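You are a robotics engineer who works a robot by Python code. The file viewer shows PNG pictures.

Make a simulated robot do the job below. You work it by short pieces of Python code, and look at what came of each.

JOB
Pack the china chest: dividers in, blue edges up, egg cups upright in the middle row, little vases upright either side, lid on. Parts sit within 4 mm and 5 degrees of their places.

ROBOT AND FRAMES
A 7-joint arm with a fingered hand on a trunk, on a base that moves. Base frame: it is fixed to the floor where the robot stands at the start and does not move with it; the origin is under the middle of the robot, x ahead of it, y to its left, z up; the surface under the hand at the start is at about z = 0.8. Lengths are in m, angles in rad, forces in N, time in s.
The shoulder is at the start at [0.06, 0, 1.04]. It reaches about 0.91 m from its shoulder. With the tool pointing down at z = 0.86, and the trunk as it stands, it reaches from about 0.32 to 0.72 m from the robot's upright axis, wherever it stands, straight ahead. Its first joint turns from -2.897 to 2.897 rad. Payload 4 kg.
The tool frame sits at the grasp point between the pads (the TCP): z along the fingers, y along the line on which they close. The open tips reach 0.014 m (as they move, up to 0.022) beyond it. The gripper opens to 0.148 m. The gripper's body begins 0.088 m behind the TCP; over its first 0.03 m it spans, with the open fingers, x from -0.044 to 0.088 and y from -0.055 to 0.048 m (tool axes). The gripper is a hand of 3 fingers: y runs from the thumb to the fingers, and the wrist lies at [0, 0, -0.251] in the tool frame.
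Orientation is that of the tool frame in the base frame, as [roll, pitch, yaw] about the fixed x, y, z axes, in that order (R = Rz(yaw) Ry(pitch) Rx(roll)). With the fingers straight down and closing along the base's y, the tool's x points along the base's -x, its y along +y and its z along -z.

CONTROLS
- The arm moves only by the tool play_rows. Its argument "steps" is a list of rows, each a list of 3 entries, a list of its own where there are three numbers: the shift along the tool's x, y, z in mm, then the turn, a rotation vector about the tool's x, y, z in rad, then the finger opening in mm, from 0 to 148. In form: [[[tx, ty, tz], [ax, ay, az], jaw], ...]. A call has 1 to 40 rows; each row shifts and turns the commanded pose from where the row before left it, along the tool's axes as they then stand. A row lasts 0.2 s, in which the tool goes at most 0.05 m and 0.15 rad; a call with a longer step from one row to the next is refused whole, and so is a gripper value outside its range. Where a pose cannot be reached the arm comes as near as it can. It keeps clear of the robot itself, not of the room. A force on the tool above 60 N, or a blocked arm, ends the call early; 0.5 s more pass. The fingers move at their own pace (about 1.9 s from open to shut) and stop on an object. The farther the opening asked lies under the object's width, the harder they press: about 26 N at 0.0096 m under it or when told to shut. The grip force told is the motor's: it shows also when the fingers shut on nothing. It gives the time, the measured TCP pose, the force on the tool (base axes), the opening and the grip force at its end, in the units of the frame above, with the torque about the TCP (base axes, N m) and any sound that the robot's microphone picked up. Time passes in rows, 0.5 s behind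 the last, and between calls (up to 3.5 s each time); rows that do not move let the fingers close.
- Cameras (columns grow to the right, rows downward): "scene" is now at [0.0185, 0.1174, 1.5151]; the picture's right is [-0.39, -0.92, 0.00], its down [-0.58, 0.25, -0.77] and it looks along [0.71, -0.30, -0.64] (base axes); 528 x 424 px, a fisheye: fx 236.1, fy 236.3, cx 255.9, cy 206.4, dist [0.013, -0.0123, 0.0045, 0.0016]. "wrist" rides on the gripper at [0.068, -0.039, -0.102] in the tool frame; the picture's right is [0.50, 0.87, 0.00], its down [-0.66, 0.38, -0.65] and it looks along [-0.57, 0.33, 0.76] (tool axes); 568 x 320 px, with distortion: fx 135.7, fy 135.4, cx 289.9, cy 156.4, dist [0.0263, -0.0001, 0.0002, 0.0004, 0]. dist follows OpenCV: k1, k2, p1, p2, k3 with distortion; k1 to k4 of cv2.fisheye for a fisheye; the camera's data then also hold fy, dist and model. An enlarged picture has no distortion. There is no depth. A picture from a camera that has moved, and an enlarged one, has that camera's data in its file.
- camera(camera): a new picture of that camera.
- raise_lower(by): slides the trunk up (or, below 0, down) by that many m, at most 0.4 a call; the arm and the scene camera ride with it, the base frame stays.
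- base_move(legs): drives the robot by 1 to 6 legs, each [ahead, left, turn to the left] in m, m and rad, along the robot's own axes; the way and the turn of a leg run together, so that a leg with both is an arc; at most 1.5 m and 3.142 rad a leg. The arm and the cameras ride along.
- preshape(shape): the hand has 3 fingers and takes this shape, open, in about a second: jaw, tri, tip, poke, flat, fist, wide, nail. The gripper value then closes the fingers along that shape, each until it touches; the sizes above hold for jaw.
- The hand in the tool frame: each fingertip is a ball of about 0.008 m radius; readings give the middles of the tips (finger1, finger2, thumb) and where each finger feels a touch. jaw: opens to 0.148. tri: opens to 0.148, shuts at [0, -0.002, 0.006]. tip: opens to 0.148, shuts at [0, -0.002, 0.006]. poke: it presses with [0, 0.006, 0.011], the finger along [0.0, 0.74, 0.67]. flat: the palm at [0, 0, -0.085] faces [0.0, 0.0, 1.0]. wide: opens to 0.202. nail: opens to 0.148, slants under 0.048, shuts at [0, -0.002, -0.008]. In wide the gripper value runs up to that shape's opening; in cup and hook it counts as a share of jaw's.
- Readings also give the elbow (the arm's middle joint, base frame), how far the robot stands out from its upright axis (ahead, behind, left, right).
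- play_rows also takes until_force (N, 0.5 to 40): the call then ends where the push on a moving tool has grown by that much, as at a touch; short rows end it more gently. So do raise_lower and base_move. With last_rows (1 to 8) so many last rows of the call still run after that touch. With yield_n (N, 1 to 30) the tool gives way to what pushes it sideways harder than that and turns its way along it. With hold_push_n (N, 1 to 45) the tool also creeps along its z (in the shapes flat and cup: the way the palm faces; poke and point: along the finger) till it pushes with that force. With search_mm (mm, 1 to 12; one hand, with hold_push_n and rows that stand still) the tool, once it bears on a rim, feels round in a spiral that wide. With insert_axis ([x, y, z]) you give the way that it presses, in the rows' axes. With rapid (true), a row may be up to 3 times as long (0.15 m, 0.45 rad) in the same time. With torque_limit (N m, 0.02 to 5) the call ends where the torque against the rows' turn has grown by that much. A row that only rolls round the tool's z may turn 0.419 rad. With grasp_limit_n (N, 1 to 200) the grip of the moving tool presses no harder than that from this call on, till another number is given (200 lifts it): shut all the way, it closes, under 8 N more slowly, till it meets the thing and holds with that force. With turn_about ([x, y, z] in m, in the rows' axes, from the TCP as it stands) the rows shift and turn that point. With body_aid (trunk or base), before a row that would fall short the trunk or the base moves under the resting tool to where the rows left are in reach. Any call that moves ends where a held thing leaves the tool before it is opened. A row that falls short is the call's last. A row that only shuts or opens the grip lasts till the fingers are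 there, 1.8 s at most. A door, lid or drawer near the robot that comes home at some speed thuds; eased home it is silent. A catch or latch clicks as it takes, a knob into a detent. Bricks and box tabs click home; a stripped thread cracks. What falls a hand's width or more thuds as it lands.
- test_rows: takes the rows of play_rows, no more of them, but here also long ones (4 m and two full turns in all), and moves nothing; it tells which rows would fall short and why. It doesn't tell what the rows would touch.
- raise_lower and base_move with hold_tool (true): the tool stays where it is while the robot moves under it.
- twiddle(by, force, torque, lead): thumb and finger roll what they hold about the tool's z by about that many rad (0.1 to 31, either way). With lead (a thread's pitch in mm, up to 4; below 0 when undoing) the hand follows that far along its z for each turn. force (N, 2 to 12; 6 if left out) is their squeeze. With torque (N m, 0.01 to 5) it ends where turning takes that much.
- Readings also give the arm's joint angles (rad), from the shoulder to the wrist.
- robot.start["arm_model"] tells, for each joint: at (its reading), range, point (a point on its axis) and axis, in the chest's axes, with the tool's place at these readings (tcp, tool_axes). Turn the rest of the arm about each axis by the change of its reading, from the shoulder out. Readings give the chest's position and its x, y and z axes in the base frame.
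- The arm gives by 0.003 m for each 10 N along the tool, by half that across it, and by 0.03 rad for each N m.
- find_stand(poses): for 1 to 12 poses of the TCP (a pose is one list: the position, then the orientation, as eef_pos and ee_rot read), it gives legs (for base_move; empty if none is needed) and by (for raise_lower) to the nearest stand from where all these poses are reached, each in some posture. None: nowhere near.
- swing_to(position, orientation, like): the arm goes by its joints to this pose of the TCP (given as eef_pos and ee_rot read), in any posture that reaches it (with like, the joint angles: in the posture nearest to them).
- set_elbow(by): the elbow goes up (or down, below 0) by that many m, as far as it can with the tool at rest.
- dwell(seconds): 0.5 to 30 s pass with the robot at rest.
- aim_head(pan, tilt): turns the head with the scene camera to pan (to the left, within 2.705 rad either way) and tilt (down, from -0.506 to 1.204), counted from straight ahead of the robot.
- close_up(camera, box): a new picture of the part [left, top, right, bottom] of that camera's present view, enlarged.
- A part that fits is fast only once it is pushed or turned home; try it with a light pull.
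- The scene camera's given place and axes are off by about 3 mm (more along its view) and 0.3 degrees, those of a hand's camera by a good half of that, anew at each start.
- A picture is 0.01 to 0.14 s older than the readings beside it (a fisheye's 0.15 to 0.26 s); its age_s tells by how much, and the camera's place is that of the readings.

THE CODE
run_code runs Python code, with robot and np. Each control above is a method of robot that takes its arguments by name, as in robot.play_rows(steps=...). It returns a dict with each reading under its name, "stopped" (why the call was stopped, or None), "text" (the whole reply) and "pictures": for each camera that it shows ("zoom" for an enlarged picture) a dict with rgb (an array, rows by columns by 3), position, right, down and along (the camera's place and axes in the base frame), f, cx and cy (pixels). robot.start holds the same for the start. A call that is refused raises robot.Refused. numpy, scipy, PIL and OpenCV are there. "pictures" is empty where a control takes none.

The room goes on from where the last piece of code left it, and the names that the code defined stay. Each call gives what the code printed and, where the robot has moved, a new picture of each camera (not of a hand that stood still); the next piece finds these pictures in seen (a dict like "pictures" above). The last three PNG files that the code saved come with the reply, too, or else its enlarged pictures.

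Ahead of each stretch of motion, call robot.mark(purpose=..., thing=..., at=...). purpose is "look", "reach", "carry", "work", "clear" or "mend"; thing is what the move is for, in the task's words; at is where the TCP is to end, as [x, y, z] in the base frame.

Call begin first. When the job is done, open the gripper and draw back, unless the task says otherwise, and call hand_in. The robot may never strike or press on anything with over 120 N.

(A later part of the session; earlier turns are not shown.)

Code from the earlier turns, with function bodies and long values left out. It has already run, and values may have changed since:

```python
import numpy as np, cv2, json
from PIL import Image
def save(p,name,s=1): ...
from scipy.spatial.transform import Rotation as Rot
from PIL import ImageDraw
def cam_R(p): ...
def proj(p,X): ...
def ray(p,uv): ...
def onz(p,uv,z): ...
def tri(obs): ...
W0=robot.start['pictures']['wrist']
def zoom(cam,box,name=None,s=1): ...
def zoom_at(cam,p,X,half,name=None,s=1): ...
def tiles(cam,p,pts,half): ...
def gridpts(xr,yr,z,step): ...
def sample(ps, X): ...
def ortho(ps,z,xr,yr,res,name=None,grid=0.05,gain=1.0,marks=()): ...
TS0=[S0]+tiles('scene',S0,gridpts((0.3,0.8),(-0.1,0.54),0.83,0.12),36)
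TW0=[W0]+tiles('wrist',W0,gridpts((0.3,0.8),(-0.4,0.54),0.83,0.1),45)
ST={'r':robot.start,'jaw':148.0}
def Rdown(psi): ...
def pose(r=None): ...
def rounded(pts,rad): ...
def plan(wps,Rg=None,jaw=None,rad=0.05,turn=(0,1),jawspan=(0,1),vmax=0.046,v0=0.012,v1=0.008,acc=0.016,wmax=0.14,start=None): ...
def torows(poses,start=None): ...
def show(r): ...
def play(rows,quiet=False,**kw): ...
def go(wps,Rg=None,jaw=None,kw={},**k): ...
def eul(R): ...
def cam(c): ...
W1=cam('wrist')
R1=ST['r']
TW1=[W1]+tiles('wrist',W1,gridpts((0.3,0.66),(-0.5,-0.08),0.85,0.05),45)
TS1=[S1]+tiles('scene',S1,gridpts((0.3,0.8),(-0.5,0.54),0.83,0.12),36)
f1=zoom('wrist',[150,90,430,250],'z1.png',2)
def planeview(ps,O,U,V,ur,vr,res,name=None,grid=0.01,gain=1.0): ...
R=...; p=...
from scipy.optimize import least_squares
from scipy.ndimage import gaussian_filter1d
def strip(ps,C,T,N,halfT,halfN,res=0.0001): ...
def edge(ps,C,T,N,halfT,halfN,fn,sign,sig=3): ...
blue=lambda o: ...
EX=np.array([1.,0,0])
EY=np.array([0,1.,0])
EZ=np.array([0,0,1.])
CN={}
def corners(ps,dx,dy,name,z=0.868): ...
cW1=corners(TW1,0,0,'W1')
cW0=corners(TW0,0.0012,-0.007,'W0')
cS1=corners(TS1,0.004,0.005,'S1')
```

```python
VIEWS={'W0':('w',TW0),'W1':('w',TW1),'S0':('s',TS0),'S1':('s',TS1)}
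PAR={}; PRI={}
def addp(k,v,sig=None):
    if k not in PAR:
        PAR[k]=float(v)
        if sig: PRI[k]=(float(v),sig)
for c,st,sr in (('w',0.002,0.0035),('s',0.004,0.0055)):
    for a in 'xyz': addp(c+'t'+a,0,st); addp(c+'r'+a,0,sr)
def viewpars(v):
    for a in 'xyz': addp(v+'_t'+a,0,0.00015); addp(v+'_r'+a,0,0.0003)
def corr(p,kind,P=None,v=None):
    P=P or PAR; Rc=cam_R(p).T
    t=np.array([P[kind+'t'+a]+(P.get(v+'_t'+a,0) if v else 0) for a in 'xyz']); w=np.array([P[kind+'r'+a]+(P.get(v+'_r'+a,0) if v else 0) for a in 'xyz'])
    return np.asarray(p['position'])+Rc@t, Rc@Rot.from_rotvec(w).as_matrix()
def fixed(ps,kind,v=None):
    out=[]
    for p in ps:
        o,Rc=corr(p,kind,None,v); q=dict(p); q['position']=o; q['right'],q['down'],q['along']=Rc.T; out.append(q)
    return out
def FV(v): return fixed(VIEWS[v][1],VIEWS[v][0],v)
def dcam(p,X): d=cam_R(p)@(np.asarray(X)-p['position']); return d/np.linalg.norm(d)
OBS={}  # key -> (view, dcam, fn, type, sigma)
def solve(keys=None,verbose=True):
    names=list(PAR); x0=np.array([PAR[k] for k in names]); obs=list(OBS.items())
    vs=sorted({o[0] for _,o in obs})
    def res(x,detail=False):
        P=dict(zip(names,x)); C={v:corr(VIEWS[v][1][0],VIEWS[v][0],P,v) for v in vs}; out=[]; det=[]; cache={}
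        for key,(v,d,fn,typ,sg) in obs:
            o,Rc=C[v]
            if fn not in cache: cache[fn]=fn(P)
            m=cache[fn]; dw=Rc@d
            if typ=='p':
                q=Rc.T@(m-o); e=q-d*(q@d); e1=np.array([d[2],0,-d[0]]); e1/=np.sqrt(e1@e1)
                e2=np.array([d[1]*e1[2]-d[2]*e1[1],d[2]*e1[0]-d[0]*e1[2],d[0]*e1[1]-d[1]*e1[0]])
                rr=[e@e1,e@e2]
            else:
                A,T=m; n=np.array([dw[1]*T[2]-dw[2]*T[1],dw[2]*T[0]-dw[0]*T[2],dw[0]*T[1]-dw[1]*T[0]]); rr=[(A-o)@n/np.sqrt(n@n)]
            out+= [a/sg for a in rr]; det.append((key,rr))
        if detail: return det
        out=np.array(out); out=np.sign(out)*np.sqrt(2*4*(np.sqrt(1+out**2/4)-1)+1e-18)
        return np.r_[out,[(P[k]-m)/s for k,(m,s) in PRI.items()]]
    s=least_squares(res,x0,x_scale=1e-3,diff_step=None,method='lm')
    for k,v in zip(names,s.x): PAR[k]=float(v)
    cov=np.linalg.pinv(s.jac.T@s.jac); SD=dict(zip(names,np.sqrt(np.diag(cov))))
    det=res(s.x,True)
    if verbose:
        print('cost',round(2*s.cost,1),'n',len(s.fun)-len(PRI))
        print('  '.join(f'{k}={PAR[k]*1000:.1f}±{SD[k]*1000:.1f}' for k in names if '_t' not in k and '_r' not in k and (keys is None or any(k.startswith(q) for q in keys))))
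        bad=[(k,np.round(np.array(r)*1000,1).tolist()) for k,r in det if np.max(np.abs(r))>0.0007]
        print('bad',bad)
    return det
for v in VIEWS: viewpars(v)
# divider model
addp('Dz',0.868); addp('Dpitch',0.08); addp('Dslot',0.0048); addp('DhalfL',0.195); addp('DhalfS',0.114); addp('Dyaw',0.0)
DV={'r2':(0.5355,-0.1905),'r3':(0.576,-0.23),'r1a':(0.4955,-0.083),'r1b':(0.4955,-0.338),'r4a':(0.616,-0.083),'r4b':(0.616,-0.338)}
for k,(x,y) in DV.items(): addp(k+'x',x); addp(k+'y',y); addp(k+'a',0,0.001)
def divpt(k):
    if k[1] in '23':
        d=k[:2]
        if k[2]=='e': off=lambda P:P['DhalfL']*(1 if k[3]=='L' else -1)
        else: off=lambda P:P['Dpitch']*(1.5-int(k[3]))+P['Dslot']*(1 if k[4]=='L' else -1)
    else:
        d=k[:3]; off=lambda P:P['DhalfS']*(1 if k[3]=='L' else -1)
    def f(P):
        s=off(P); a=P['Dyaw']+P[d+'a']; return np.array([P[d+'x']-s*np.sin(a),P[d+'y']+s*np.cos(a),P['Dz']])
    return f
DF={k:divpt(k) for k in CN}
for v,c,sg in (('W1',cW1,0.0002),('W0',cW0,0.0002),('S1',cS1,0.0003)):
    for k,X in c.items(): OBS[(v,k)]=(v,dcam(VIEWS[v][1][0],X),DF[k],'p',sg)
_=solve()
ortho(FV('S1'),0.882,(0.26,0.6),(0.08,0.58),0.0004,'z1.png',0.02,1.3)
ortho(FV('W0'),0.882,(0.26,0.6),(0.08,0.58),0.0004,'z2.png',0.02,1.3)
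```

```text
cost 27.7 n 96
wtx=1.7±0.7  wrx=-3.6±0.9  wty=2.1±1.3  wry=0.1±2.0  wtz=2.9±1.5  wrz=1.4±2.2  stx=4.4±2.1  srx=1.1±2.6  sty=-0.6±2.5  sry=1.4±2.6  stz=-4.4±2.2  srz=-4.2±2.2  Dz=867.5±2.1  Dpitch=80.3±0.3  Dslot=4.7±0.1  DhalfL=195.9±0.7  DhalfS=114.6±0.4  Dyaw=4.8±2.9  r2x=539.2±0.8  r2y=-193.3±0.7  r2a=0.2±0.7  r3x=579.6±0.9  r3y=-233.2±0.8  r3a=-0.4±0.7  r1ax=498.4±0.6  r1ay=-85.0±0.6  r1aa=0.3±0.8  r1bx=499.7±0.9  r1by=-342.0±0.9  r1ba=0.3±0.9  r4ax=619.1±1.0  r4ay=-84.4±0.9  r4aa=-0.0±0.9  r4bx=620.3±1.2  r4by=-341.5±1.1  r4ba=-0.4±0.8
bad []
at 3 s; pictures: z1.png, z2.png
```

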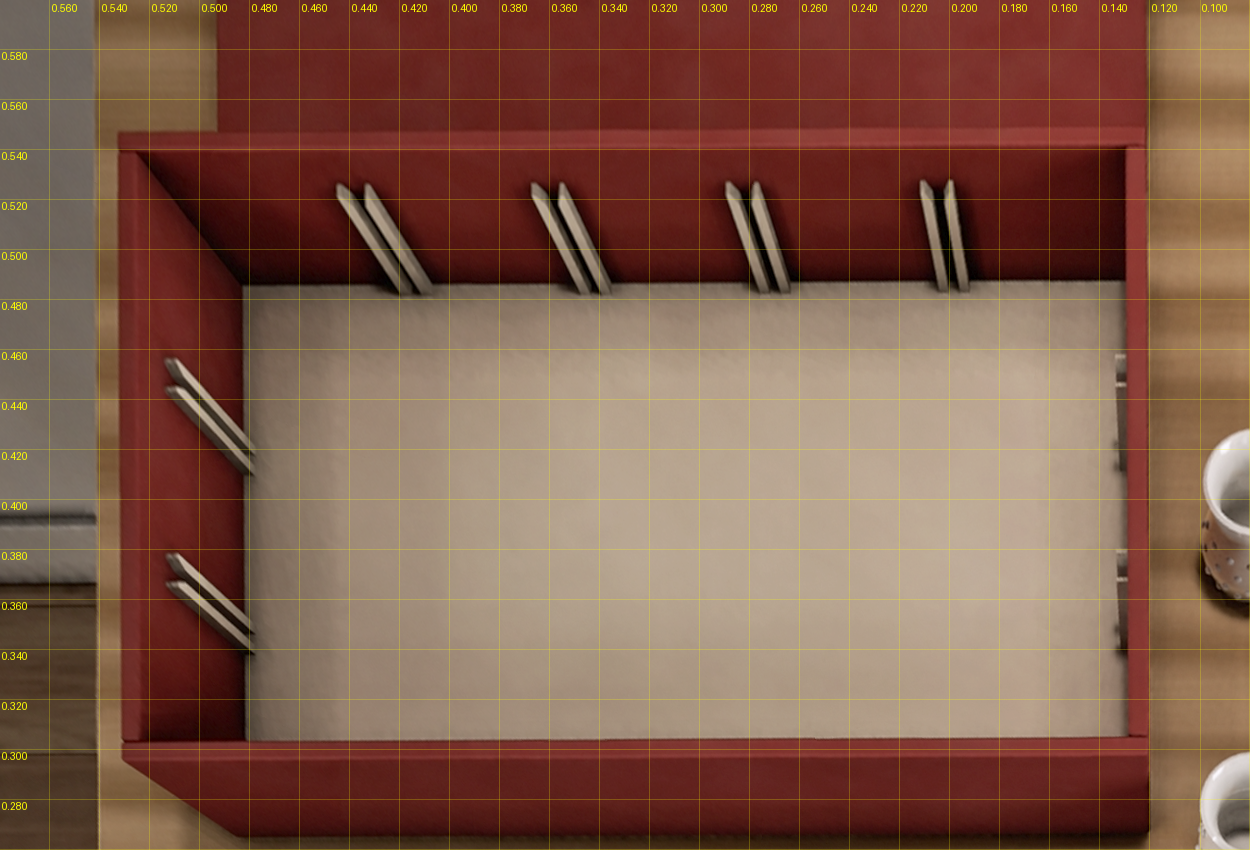

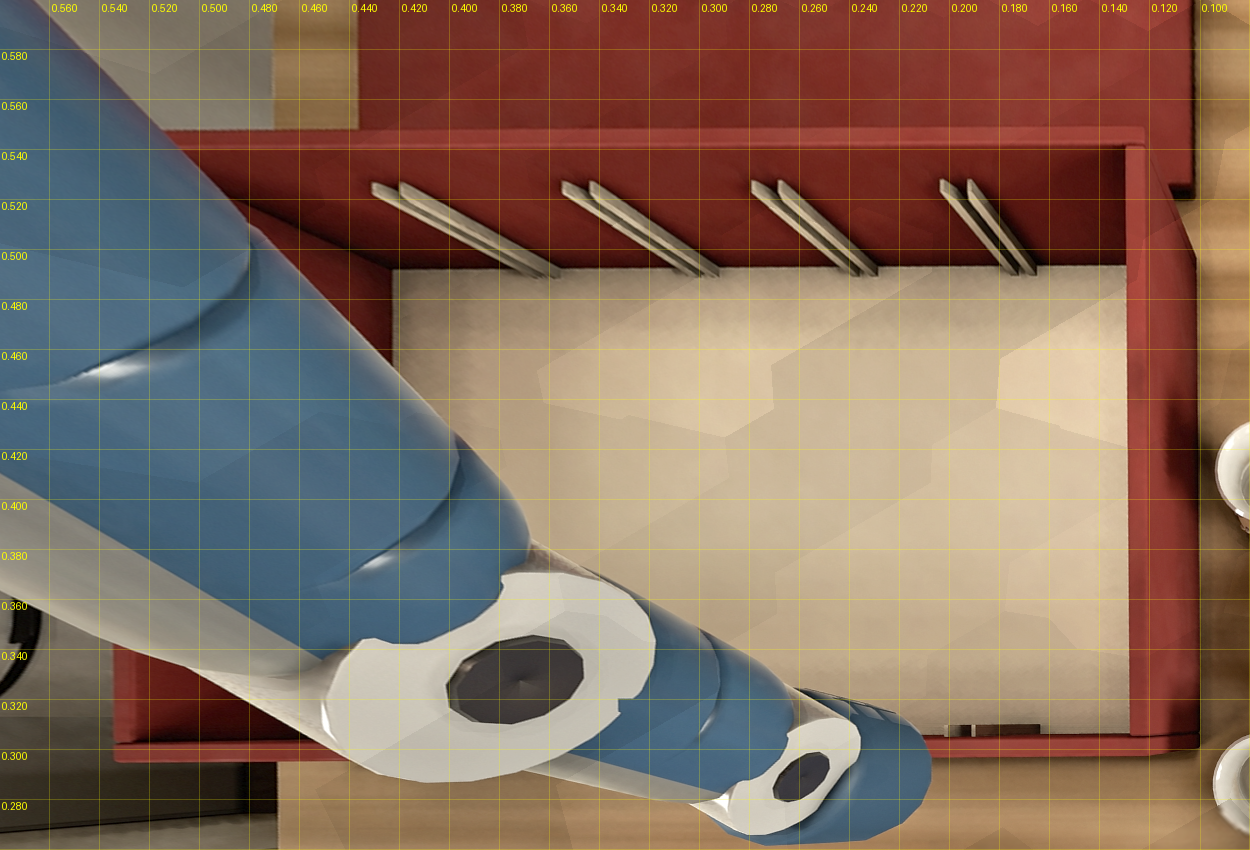

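```python
for k,v in dict(Cx=0.422,Cy=0.328,Cyaw=0.005,Ca=0.198,Cb=0.118,Ct=0.0075,Czt=0.8825,Czf=0.808,Tz=0.80).items(): addp(k,v)
def Cframe(P,pre='C'):
    a=P[pre+'yaw']; return np.array([P[pre+'x'],P[pre+'y'],0]),np.array([np.cos(a),np.sin(a),0]),np.array([-np.sin(a),np.cos(a),0])
def cline(axis,sgn,outer,zk):
    def f(P):
        O,U,V=Cframe(P)
        if axis=='x': return O+U*sgn*(P['Cb']+outer*P['Ct'])+EZ*P[zk],V
        return O+V*sgn*(P['Ca']+outer*P['Ct'])+EZ*P[zk],U
    return f
green=lambda o:o[:,1]; red=lambda o:o[:,0]; lum=lambda o:o.mean(1)
redness=lambda o:200*(o[:,0]-o[:,1]+2)/(o[:,0]+o[:,1]+10)
isred=lambda c:c[0]>1.9*c[1] and c[0]>1.9*c[2]
iscream=lambda c:c[0]>c[1]>c[2] and c[0]<1.6*c[2] and c[0]>70
iswood=lambda c:c[0]>c[1]>c[2] and c[0]<1.9*c[1] and c[0]>1.4*c[2]
anyc=lambda c:True
# name: (line fn, half extent, normal key, colour fn, sign, test(-side), test(+side))
CE={'farfloor':(cline('x',1,0,'Czf'),'x',green,-1,iscream,isred),
    'leftfloor':(cline('y',1,0,'Czf'),'y',green,-1,iscream,isred),
    'nearfloor':(cline('x',-1,0,'Czf'),'x',green,1,isred,iscream),
    'rightfloor':(cline('y',-1,0,'Czf'),'y',green,1,isred,iscream),
    'nearin':(cline('x',-1,0,'Czt'),'x',green,1,isred,iscream),
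    'rightin':(cline('y',-1,0,'Czt'),'y',green,1,isred,iscream),
    'leftout':(cline('y',1,1,'Czt'),'y',green,1,isred,iswood),
    'nearout':(cline('x',-1,1,'Czt'),'x',green,-1,iswood,isred),
    'rightout':(cline('y',-1,1,'Czt'),'y',green,-1,iswood,isred),
    'farout':(cline('x',1,1,'Czt'),'x',green,1,isred,iswood),
    'farin':(cline('x',1,0,'Czt'),'x',red,1,isred,isred),
    'leftin':(cline('y',1,0,'Czt'),'y',red,1,isred,isred),
    'nearbot':(cline('x',-1,1,'Tz'),'x',redness,1,iswood,isred),
    'rightbot':(cline('y',-1,1,'Tz'),'y',redness,1,iswood,isred)}
def addchest(v,names,w=0.003,sg=0.0004,qmin=12,skip=None):
    ps=FV(v); O,U,V=Cframe(PAR); rep={}
    for k in [k for k in OBS if k[0]==v and k[1] in names]: del OBS[k]
    for nm in names:
        fn,ax,cf,sign,t0,t1=CE[nm]; A,T=fn(PAR); N=U if ax=='x' else V
        ss=np.arange(-0.18,0.181,0.04) if ax=='x' else np.array([-0.10,-0.075,-0.06,-0.015,0.015,0.06,0.075,0.10])
        rep[nm]=[]
        for s in ss:
            if skip and skip(nm,s): continue
            C=A+T*s
            e,q=edge(ps,C,T,N,0.004,w,cf,sign)
            if e is None or q<qmin: continue
            ns,o=strip(ps,C+N*e,T,N,0.004,0.0025)
            if ns is None or not(t0(o[:5].mean(0)) and t1(o[-5:].mean(0))): continue
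            OBS[(v,nm,round(float(s),3))]=(v,dcam(ps[0],C+N*e),fn,'l',sg); rep[nm].append(round(e*1000,1))
    print(v,rep)
addchest('S1',['farfloor','leftfloor','nearin','rightin','leftout','farin','leftin','nearbot'],0.005)
addchest('W0',['farfloor','leftfloor','nearin','rightin','nearout','farin','rightbot'],0.005)
_=solve()
```

```text
S1 {'farfloor': [1.8, 2.1, 2.0, 2.0, 1.9, 1.8, 1.7, 1.6], 'leftfloor': [-0.8, -0.8], 'nearin': [0.3, 0.2, 0.2, 0.1, 0.4, 0.4, 0.4, 0.3, 0.4], 'rightin': [1.4, 1.7, 1.7], 'leftout': [-1.6, -1.5, -1.5, -1.5, -1.4, -1.4, -1.4, -1.4], 'farin': [0.7, 0.7, 0.6, 0.5, 0.3, 0.2, 0.1, 0.0, 0.0, -0.0], 'leftin': [-2.0], 'nearbot': [2.1, 2.0, 2.1, 2.3, 2.3]}
W0 {'farfloor': [1.8, 1.8, 1.8, 1.7, 1.8], 'leftfloor': [], 'nearin': [1.9], 'rightin': [-1.2, -1.2, -1.2, -1.1, -1.0, -0.9], 'nearout': [-2.0, -0.2], 'farin': [1.0, 1.1, 1.0, 1.0, 0.9, 1.0, 0.9, 0.9, 0.9], 'rightbot': [-0.1, -0.1, -0.0, 0.2, 0.2, 0.4, 0.4, 0.5]}
cost 79.3 n 173
wtx=2.0±0.7  wrx=-3.3±0.9  wty=2.1±1.2  wry=-1.5±2.0  wtz=3.7±1.5  wrz=2.0±2.2  stx=7.8±1.6  srx=-0.6±1.9  sty=-2.3±2.0  sry=-1.9±2.4  stz=-6.2±2.1  srz=-2.9±2.0  Dz=866.6±2.1  Dpitch=80.5±0.3  Dslot=4.7±0.1  DhalfL=196.2±0.6  DhalfS=114.8±0.4  Dyaw=3.6±2.9  r2x=539.5±0.7  r2y=-193.7±0.7  r2a=0.2±0.7  r3x=580.0±0.9  r3y=-233.8±0.8  r3a=-0.5±0.7  r1ax=498.7±0.6  r1ay=-85.2±0.6  r1aa=0.5±0.8  r1bx=499.8±0.9  r1by=-342.6±0.9  r1ba=0.2±0.9  r4ax=619.7±0.9  r4ay=-84.8±0.9  r4aa=-0.1±0.9  r4bx=620.5±1.1  r4by=-342.2±1.1  r4ba=-0.4±0.8  Cx=425.7±1.5  Cy=330.4±1.7  Cyaw=5.2±2.8  Ca=199.3±0.9  Cb=119.7±0.5  Ct=8.7±0.3  Czt=876.8±2.3  Czf=803.1±2.6  Tz=800.7±2.8
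bad [(('S1', 'leftfloor', 0.075), [0.7]), (('S1', 'rightin', -0.015), [0.7]), (('S1', 'rightin', 0.06), [0.8]), (('W0', 'nearout', -0.18), [2.6])]
at 3 s; pictures: none, as the robot has not moved
```

```python
print({a:(b if a!='rgb' else b.shape) for a,b in f1.items()})
g1=zoom('wrist',[170,110,290,178],'z1.png',2)
g2=zoom('wrist',[290,110,410,178],'z2.png',2)
g3=zoom('wrist',[200,150,380,252],'z3.png',2)
for g in (g1,g2,g3): print(g['f'],g['cx'],g['cy'],g['rgb'].shape)
print(R1['fingertips'])
```

```text
{'position': array([ 0.4935, -0.1302,  1.0455]), 'right': array([ 0.8663,  0.4996, -0.0018]), 'down': array([ 0.3806, -0.6577,  0.6501]), 'along': array([ 0.3236, -0.5638, -0.7598]), 'f': 272.8, 'cx': 284.1, 'cy': 132.8, 'age_s': 0.037, 'rgb': (319, 568, 3)}
636.4 559.5 217.5 (319, 568, 3)
636.4 7.9 217.5 (319, 568, 3)
429.0 283.7 20.1 (319, 568, 3)
[[0.0209, 0.0115, 0.005], [-0.0211, 0.0119, 0.0057], [-0.0002, -0.0238, 0.006]]
at 3 s; pictures: z1.png, z2.png, z3.png
```

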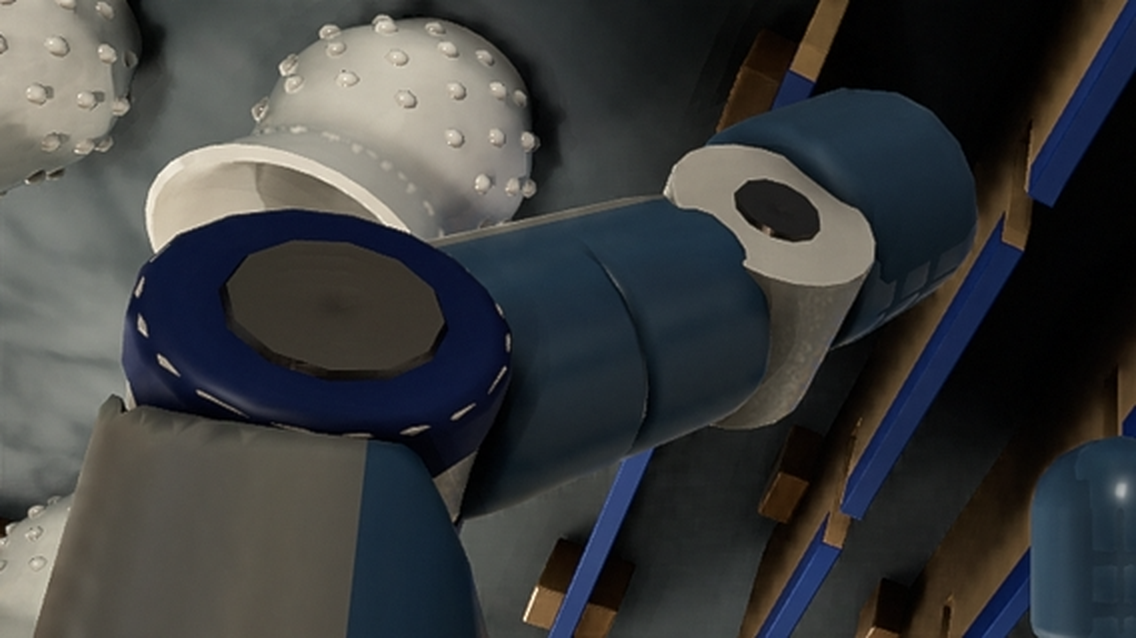

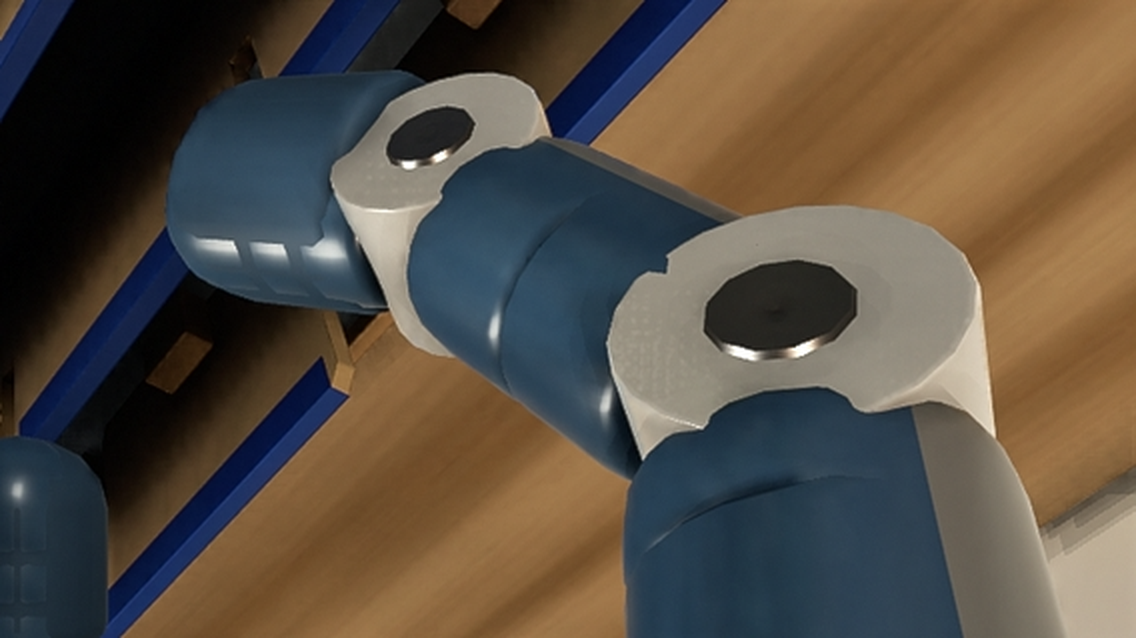

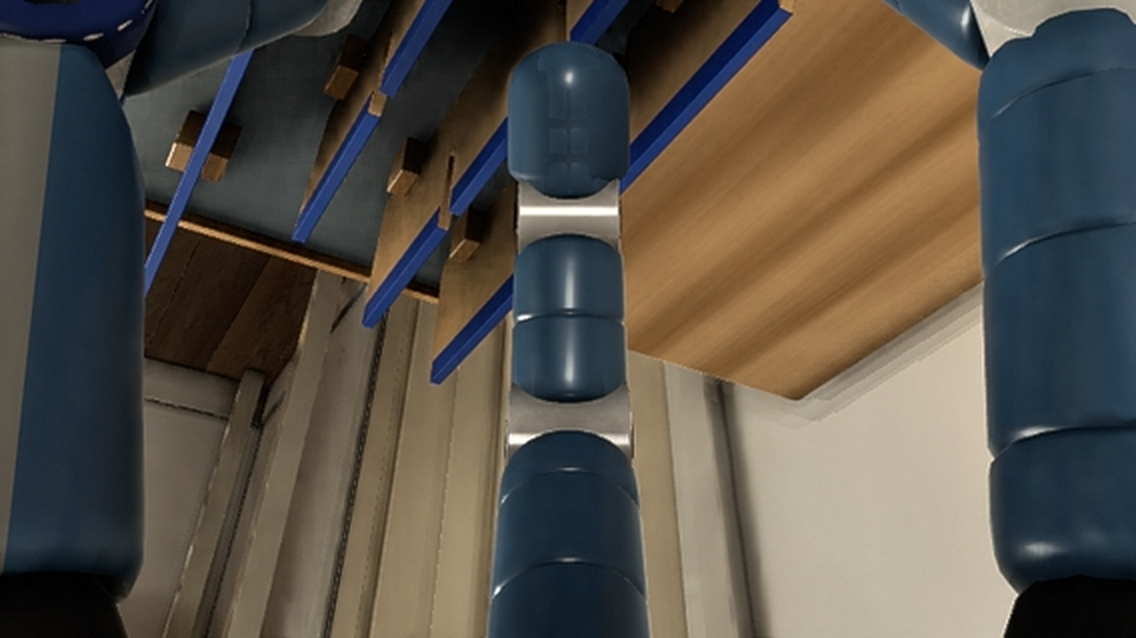

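```python
del OBS[('W0','nearout',-0.18)]
PRI['wtz']=(0,0.004); PRI['stz']=(0,0.007); PRI['wtx']=(-0.0006,0.0005); PRI['wty']=(-0.0005,0.0015)
for v in VIEWS:
    if v[0]=='W':
        for a in 'xyz': PRI[v+'_t'+a]=(0,0.0004); PRI[v+'_r'+a]=(0,0.0012)
_=solve()
print({k:round(v*1000,1) for k,v in PAR.items() if k[0]=='W'})
AM=robot.start['arm_model']
def fk(q,chest):
    pts=[np.array(p) for p in AM['point']]; axs=[np.array(a)/np.linalg.norm(a) for a in AM['axis']]
    Rm=np.eye(3); t=np.zeros(3); J=[]
    for i in range(7):
        J.append((Rm@pts[i]+t+chest,Rm@axs[i]))
        Ri=Rot.from_rotvec(axs[i]*(q[i]-AM['at'][i])).as_matrix()
        t=Rm@(pts[i]-Ri@pts[i])+t; Rm=Rm@Ri
    return Rm@np.array(AM['tcp'])+t+chest, Rm@np.array(AM['tool_axes']).T, J
p,R,J=fk(R1['joint angles'],np.array(R1['chest position'])); print(p,R1['eef_pos'],np.round(R,4))
```

```text
cost 50.9 n 172
wtx=-0.1±0.5  wrx=-2.0±1.3  wty=0.3±1.3  wry=-2.4±2.1  wtz=5.8±1.8  wrz=3.1±2.2  stx=8.3±1.6  srx=-2.7±1.9  sty=-1.4±2.1  sry=-0.2±2.4  stz=0.2±2.2  srz=-2.7±2.0  Dz=865.5±2.4  Dpitch=79.9±0.3  Dslot=4.7±0.1  DhalfL=194.7±0.7  DhalfS=113.9±0.4  Dyaw=2.3±2.9  r2x=537.5±0.9  r2y=-194.5±0.8  r2a=0.2±0.7  r3x=577.5±1.0  r3y=-234.3±1.0  r3a=-0.4±0.7  r1ax=497.3±0.8  r1ay=-86.7±0.6  r1aa=0.2±0.8  r1bx=498.0±0.9  r1by=-342.2±1.2  r1ba=0.2±0.9  r4ax=617.0±1.2  r4ay=-86.5±0.9  r4aa=-0.0±0.9  r4bx=617.6±1.2  r4by=-341.9±1.4  r4ba=-0.2±0.8  Cx=426.1±1.6  Cy=326.6±1.7  Cyaw=3.8±2.9  Ca=198.3±1.0  Cb=118.8±0.6  Ct=8.2±0.3  Czt=874.8±2.6  Czf=801.2±2.9  Tz=797.3±3.2
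bad []
{'W0_tx': 0.2, 'W0_rx': 1.2, 'W0_ty': -0.3, 'W0_ry': -0.5, 'W0_tz': 0.3, 'W0_rz': 0.8, 'W1_tx': 0.1, 'W1_rx': -1.5, 'W1_ty': 0.4, 'W1_ry': 0.2, 'W1_tz': -0.2, 'W1_rz': -0.4}
[ 0.53089679 -0.19843509  0.9444037 ] [0.5318, -0.1986, 0.9437] [[ 5.0e-04  1.0e+00 -4.4e-03]
 [ 1.0e+00 -5.0e-04  2.3e-03]
 [ 2.3e-03 -4.4e-03 -1.0e+00]]
at 3 s; pictures: none, as the robot has not moved
```

```python
robot.mark(purpose='reach',thing='first long divider',at=[0.5388,-0.1945,0.860])
RAy=Rdown(-np.pi/2+0.002)
r=go([[0.5388,-0.1945,0.91],[0.5388,-0.1945,0.886]],RAy,24,rad=0.03)
print(r['fingertips'])
RD={'W0':robot.start,'W1':R1}
def wview(name,pts,half=45):
    W=cam('wrist'); VIEWS[name]=('w',[W]+tiles('wrist',W,pts,half)); RD[name]=ST['r']
    for a in 'xyz': addp(name+'_t'+a,0,0.0004); addp(name+'_r'+a,0,0.0012)
    p,R=pose(); print(name,len(VIEWS[name][1]),'cam in tool',np.round(R.T@(W['position']-p),4))
    return FV(name)
def sview(name,pts,half=36):
    S=cam('scene'); VIEWS[name]=('s',[S]+tiles('scene',S,pts,half)); RD[name]=ST['r']; viewpars(name)
    return FV(name)
v=wview('W2',gridpts((0.48,0.63),(-0.46,-0.12),0.865,0.03))
ortho(v,0.8655,(0.47,0.64),(-0.47,-0.1),0.0003,'z1.png',0.01,1.4)
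zoom('wrist',[190,70,390,183],'z2.png',2);
```

```text
t 4.6 pos [ 0.5392 -0.1948  0.8857] psi -1.5696 zaxis [ 0.0026 -0.001  -1.    ] F [0.0, 0.2, -1.2] T [0.0, 0.02, 0.02] gap 0.0226 grip 0.1 stopped None
    joints allow a turn about the tool's z of: [4.014, -3.316]
[[0.0156, 0.0079, 0.0056], [-0.0145, 0.0078, 0.005], [0.0001, -0.018, 0.0058]]
W2 72 cam in tool [ 0.0679 -0.039  -0.1016]
at 5 s; pictures: scene, wrist, z1.png, z2.png
```

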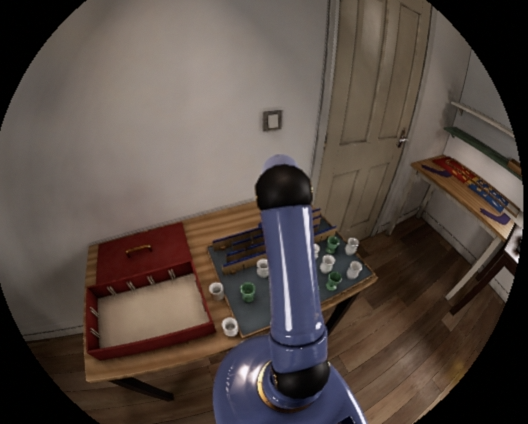

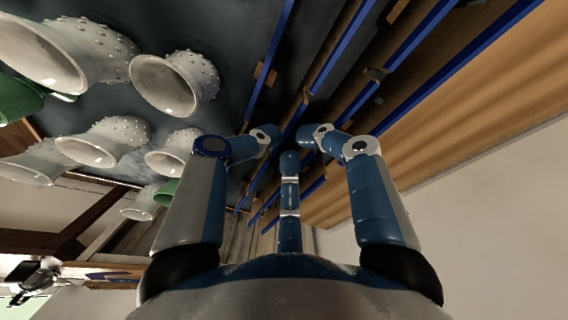

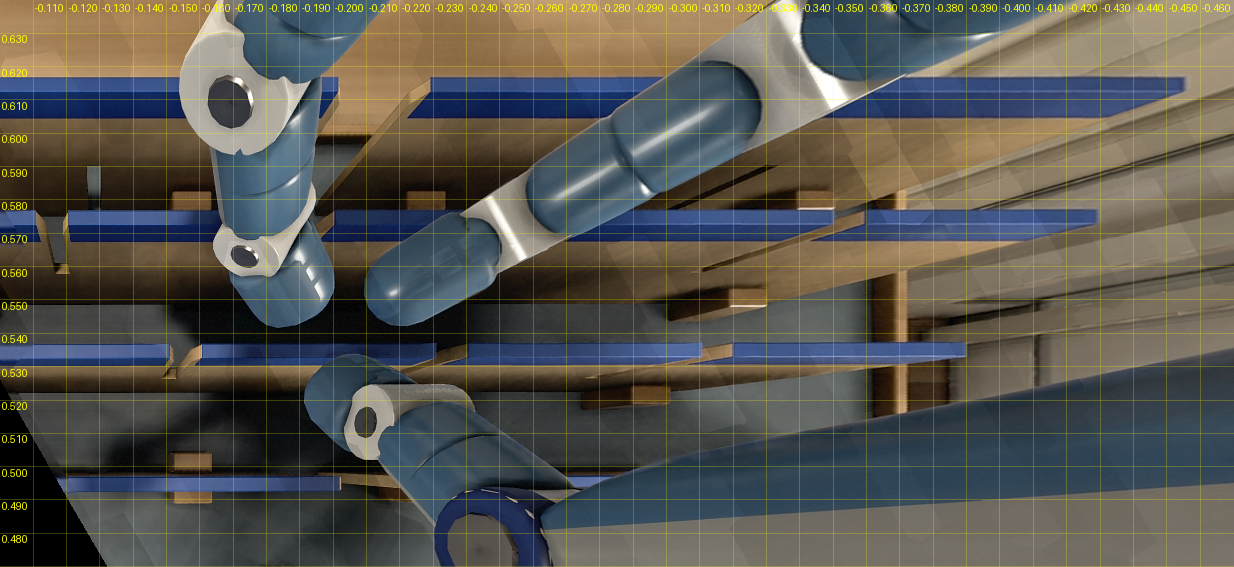

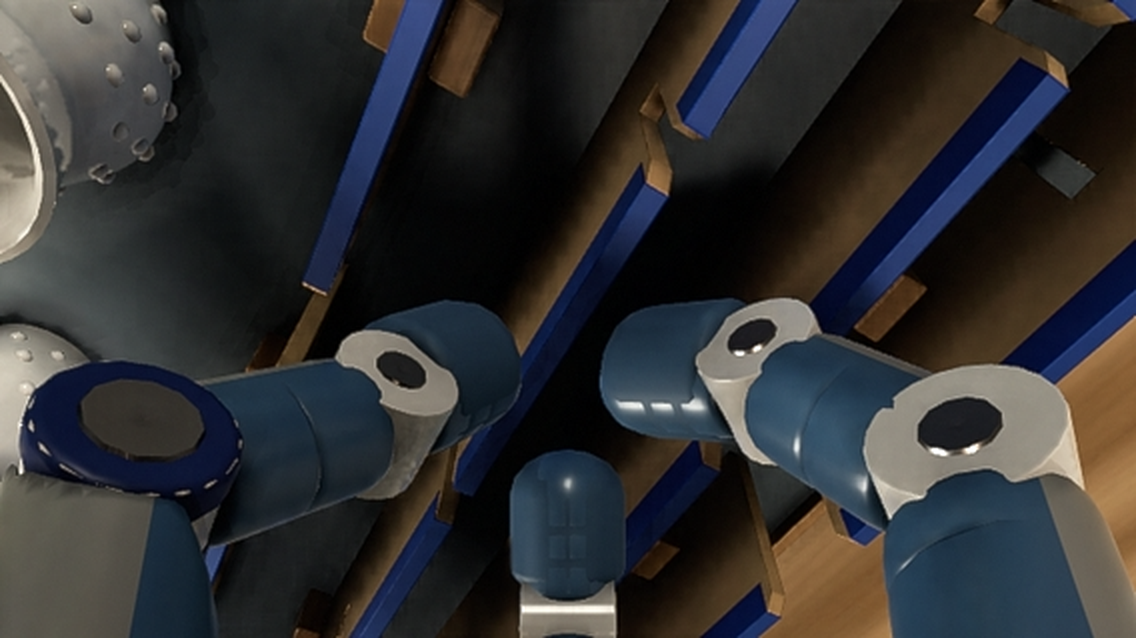

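```python
def adddiv(v,keys=None,sg=0.0002,w=0.002,name=None):
    ps=FV(v); got={}
    for k,(x,y,s) in CN.items():
        if keys and not any(k.startswith(q) for q in keys): continue
        X=DF[k](PAR); x,y,z=X
        e,q=edge(ps,[x,y+s*0.008,z],EY,EX,0.002,w,blue,-1)
        if e is None or q<25: continue
        e2,q2=edge(ps,[x+e-0.002,y,z],EX,EY,0.0008,w+0.001,blue,s)
        if e2 is None or q2<25: continue
        Xo=np.array([x+e,y+e2,z]); OBS[(v,k)]=(v,dcam(ps[0],Xo),DF[k],'p',sg); got[k]=(round(e*1000,1),round(e2*1000,1))
    print(v,got)
adddiv('W2'); _=solve()
print({k:round(v*1000,1) for k,v in PAR.items() if k[0]=='W'})
```

```text
W2 {'r2s1L': (-0.4, -1.0), 'r2s1R': (-0.4, -1.1), 'r2s2R': (-0.4, -1.0), 'r2s3L': (-0.5, -0.8), 'r2s3R': (-0.5, -0.7), 'r2eR': (-0.5, -0.6), 'r3s0L': (-0.7, -1.0), 'r3s0R': (-0.4, -1.2), 'r3s1R': (-0.4, -1.1), 'r3s3L': (-0.7, -0.6), 'r3s3R': (-0.7, -0.4), 'r3eR': (-0.7, -0.1), 'r1aR': (-0.3, -1.0), 'r4bL': (-0.5, -1.0), 'r4bR': (-0.9, 0.4)}
cost 58.9 n 202
wtx=-0.1±0.4  wrx=-2.6±1.0  wty=0.2±1.3  wry=-2.8±2.1  wtz=5.3±1.7  wrz=3.2±2.2  stx=8.5±1.6  srx=-2.5±1.9  sty=-1.5±2.1  sry=0.1±2.4  stz=-0.2±2.1  srz=-2.4±2.0  Dz=866.0±2.2  Dpitch=79.9±0.2  Dslot=4.7±0.0  DhalfL=194.7±0.6  DhalfS=113.9±0.3  Dyaw=1.9±2.9  r2x=537.1±0.7  r2y=-194.7±0.8  r2a=0.1±0.6  r3x=577.1±0.8  r3y=-234.6±0.9  r3a=-0.3±0.6  r1ax=496.9±0.7  r1ay=-87.0±0.6  r1aa=0.3±0.8  r1bx=497.5±0.8  r1by=-342.4±1.0  r1ba=0.2±0.9  r4ax=616.7±1.0  r4ay=-86.8±0.9  r4aa=-0.0±0.9  r4bx=617.2±1.0  r4by=-342.2±1.2  r4ba=-0.3±0.8  Cx=425.9±1.6  Cy=326.3±1.5  Cyaw=3.4±2.8  Ca=198.2±0.9  Cb=118.8±0.5  Ct=8.2±0.3  Czt=875.2±2.5  Czf=801.7±2.7  Tz=797.8±3.0
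bad []
{'W0_tx': 0.2, 'W0_rx': 1.5, 'W0_ty': -0.4, 'W0_ry': -0.5, 'W0_tz': 0.3, 'W0_rz': 0.9, 'W1_tx': -0.2, 'W1_rx': -1.3, 'W1_ty': 0.6, 'W1_ry': -0.2, 'W1_tz': 0.0, 'W1_rz': -0.4, 'W2_tx': 0.4, 'W2_rx': -0.5, 'W2_ty': -0.2, 'W2_ry': 0.3, 'W2_tz': -0.3, 'W2_rz': -0.0}
at 5 s; pictures: none, as the robot has not moved
```

```python
ps=plan([[0.5392,-0.1948,0.860]],RAy,24,v0=0.01,v1=0.006)
rows=torows(ps)+[[[0,0,0],[0,0,0],0]]
r=play(rows)
print(r['text'])
zoom('wrist',[190,70,390,183],'z2.png',2);
```

```text
t 6.8 pos [ 0.5394 -0.1937  0.8598] psi -1.5696 zaxis [ 0.0026 -0.001  -1.    ] F [-0.3, -1.2, -0.2] T [0.01, -0.04, 0.02] gap 0.0003 grip 25.8 stopped None
    touch: [[0.0041, 0.0011, 0.0063], [-0.0025, 0.0012, 0.0062], [-0.0003, -0.005, 0.0068]] | joints allow a turn about the tool's z of: [4.014, -3.316]
time_s: 6.8
eef_pos: [0.5394, -0.1937, 0.8598]
ee_rot: [3.139, 0.001, 1.572]
contact_force: [-0.3, -1.2, -0.2]
wrist_torque: [0.01, -0.04, 0.02]
finger_gap: 0.0003
gripper_force: 25.8
shape: jaw
fingertips: [[0.0067, 0.0045, 0.0055], [-0.0065, 0.0038, 0.0068], [0.0003, -0.0108, 0.0066]]
touch: [[0.0041, 0.0011, 0.0063], [-0.0025, 0.0012, 0.0062], [-0.0003, -0.005, 0.0068]]
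joint angles: [0.202, 0.689, -0.264, 1.555, 0.209, 0.922, -0.538]
elbow: [0.2934, -0.0597, 1.2779]
joints allow a turn about the tool's z of: [4.014, -3.316]
trunk travel left (down, up): [-0.475, 0.115]
robot x, y, heading: [0.0029, -0.0041, 0.003]
stands out: [0.595, 0.285, 0.309, 0.261]
chest position: [-0.0003, 0.0003, 1.0394]
chest axes: [[1.0, 0.0, -0.0001], [0.0, 1.0, 0.0], [0.0001, 0.0, 1.0]]
head pan, tilt: [-0.405, 0.688]
at 7 s; pictures: scene, wrist, z2.png
```

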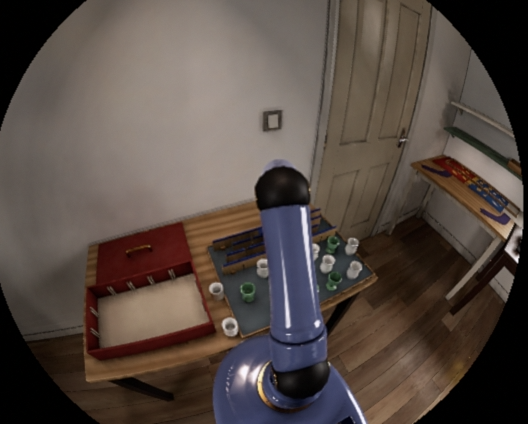

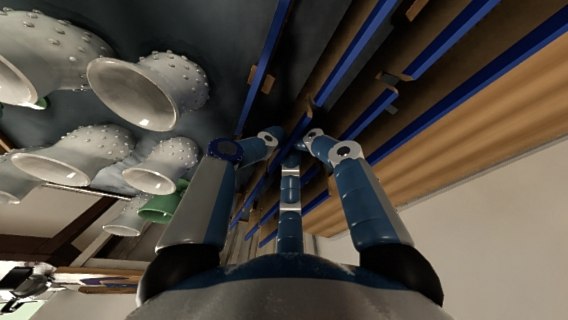

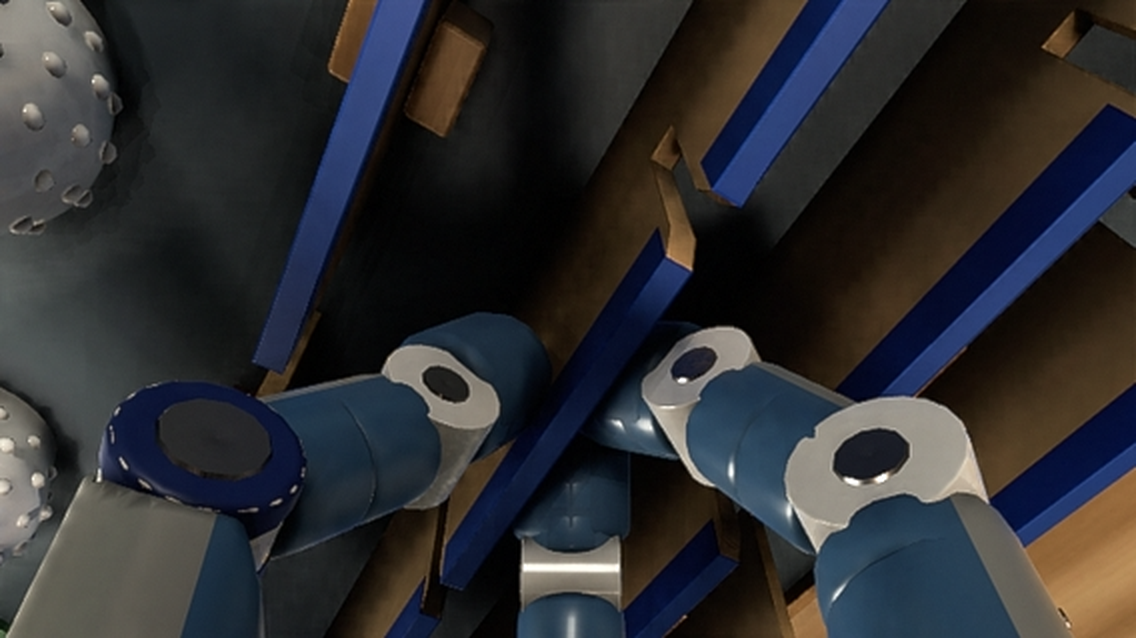

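```python
robot.mark(purpose='carry',thing='first long divider',at=[0.469,0.326,0.861])
r=go([[0.5392,-0.1942,0.955]],RAy,0,v0=0.008,acc=0.008)
print(r['fingertips'])
v=wview('W3',gridpts((0.48,0.63),(-0.46,-0.12),0.865,0.04)+gridpts((0.535,0.535),(-0.4,-0.14),0.96,0.03)[:10]+gridpts((0.535,0.535),(-0.4,-0.14),0.905,0.04)[:8])
ortho(v,0.961,(0.50,0.57),(-0.42,-0.12),0.00025,'z1.png',0.01,1.4)
planeview(v,[0.534,0,0],-EY,-EZ,(0.1,0.42),(-0.98,-0.88),0.00025,'z2.png',0.01,1.4)
s=sview('S3',gridpts((0.535,0.535),(-0.4,0),0.93,0.08)[:6])
planeview(s,[0.534,0,0],-EY,-EZ,(-0.03,0.42),(-0.98,-0.88),0.00035,'z3.png',0.01,1.4);
```

```text
t 8.7 pos [ 0.5412 -0.1937  0.9544] psi -1.5686 zaxis [-0.0036  0.001  -1.    ] F [0.0, -0.4, -0.7] T [-0.01, 0.02, 0.0] gap 0.0013 grip 25.9 stopped None
    touch: [-, -, [-0.0008, -0.0049, 0.0053]] | joints allow a turn about the tool's z of: [4.014, -3.316]
[[0.0045, 0.0043, 0.0046], [-0.0045, 0.0043, 0.0069], [0.0009, -0.0085, 0.0058]]
W3 64 cam in tool [ 0.0676 -0.0393 -0.103 ]
at 9 s; pictures: scene, wrist, z1.png, z2.png, z3.png
```

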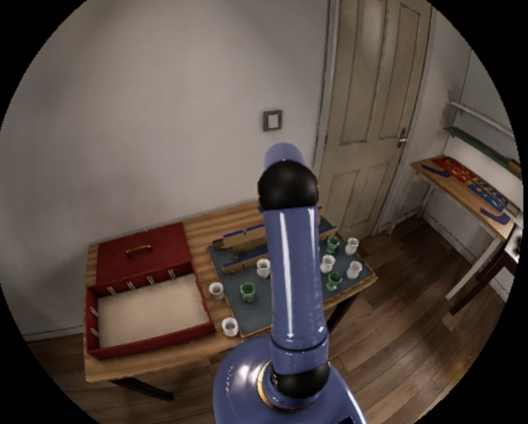

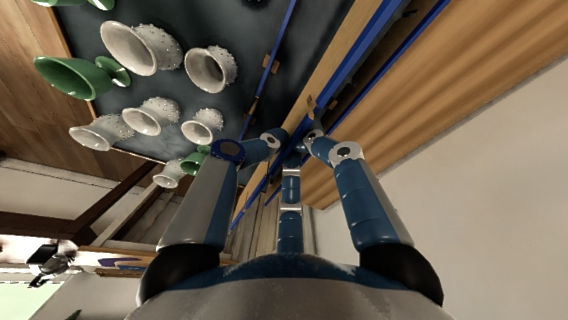

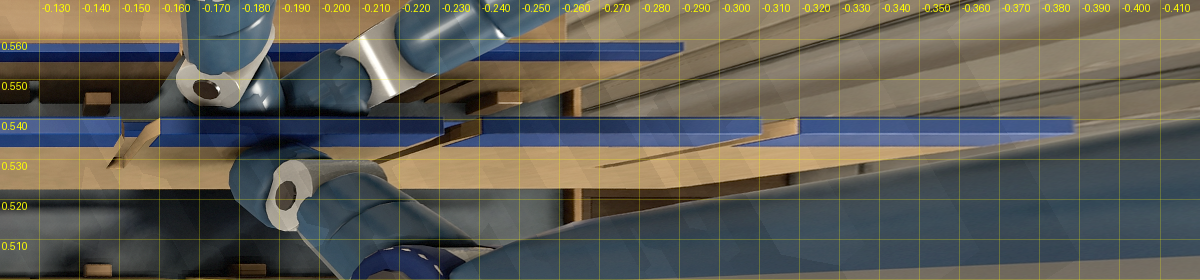

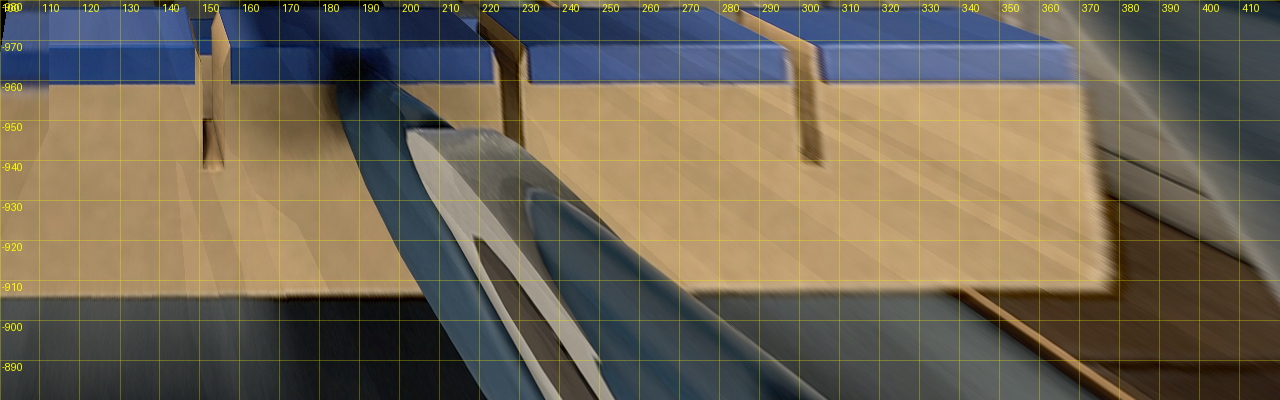

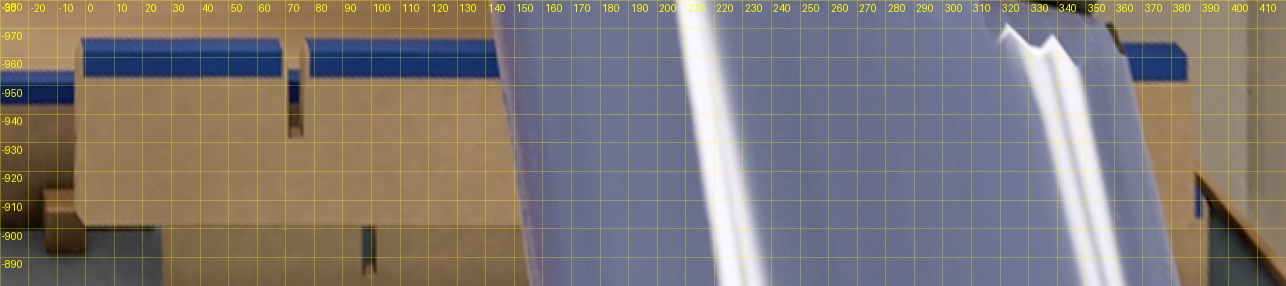

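```python
RC=Rdown(-np.pi/2+0.0034)
r=go([[0.475,0.28,0.957],[0.4686,0.3263,0.95],[0.4686,0.3263,0.939]],RC,0,rad=0.03,acc=0.012)
print(r['fingertips'])
v=wview('W4',gridpts((0.3,0.56),(0.1,0.42),0.87,0.04)+gridpts((0.465,0.465),(0.12,0.4),0.945,0.03)[:10]+gridpts((0.3,0.6),(-0.3,0.08),0.86,0.08))
s=sview('S4',gridpts((0.3,0.8),(-0.5,0.54),0.85,0.12))
ortho(v,0.875,(0.28,0.58),(0.08,0.45),0.0003,'z1.png',0.02,1.4)
ortho(s,0.875,(0.26,0.66),(0.08,0.6),0.0004,'z2.png',0.02,1.4)
ortho(s,0.87,(0.22,0.68),(-0.55,0.12),0.0006,'z3.png',0.02,1.4);
```

```text
t 12.3 pos [0.4676 0.325  0.938 ] psi -1.5686 zaxis [-0.0036  0.001  -1.    ] F [-0.4, 0.1, -0.4] T [0.03, 0.02, 0.05] gap 0.0013 grip 25.8 stopped None
    touch: [-, -, [-0.0002, -0.0039, 0.0065]] | joints allow a turn about the tool's z of: [2.967, -4.363]
[[0.0045, 0.0043, 0.0046], [-0.0045, 0.0043, 0.0069], [0.0009, -0.0085, 0.0058]]
W4 107 cam in tool [ 0.0681 -0.0395 -0.1024]
at 12 s; pictures: scene, wrist, z1.png, z2.png, z3.png
```

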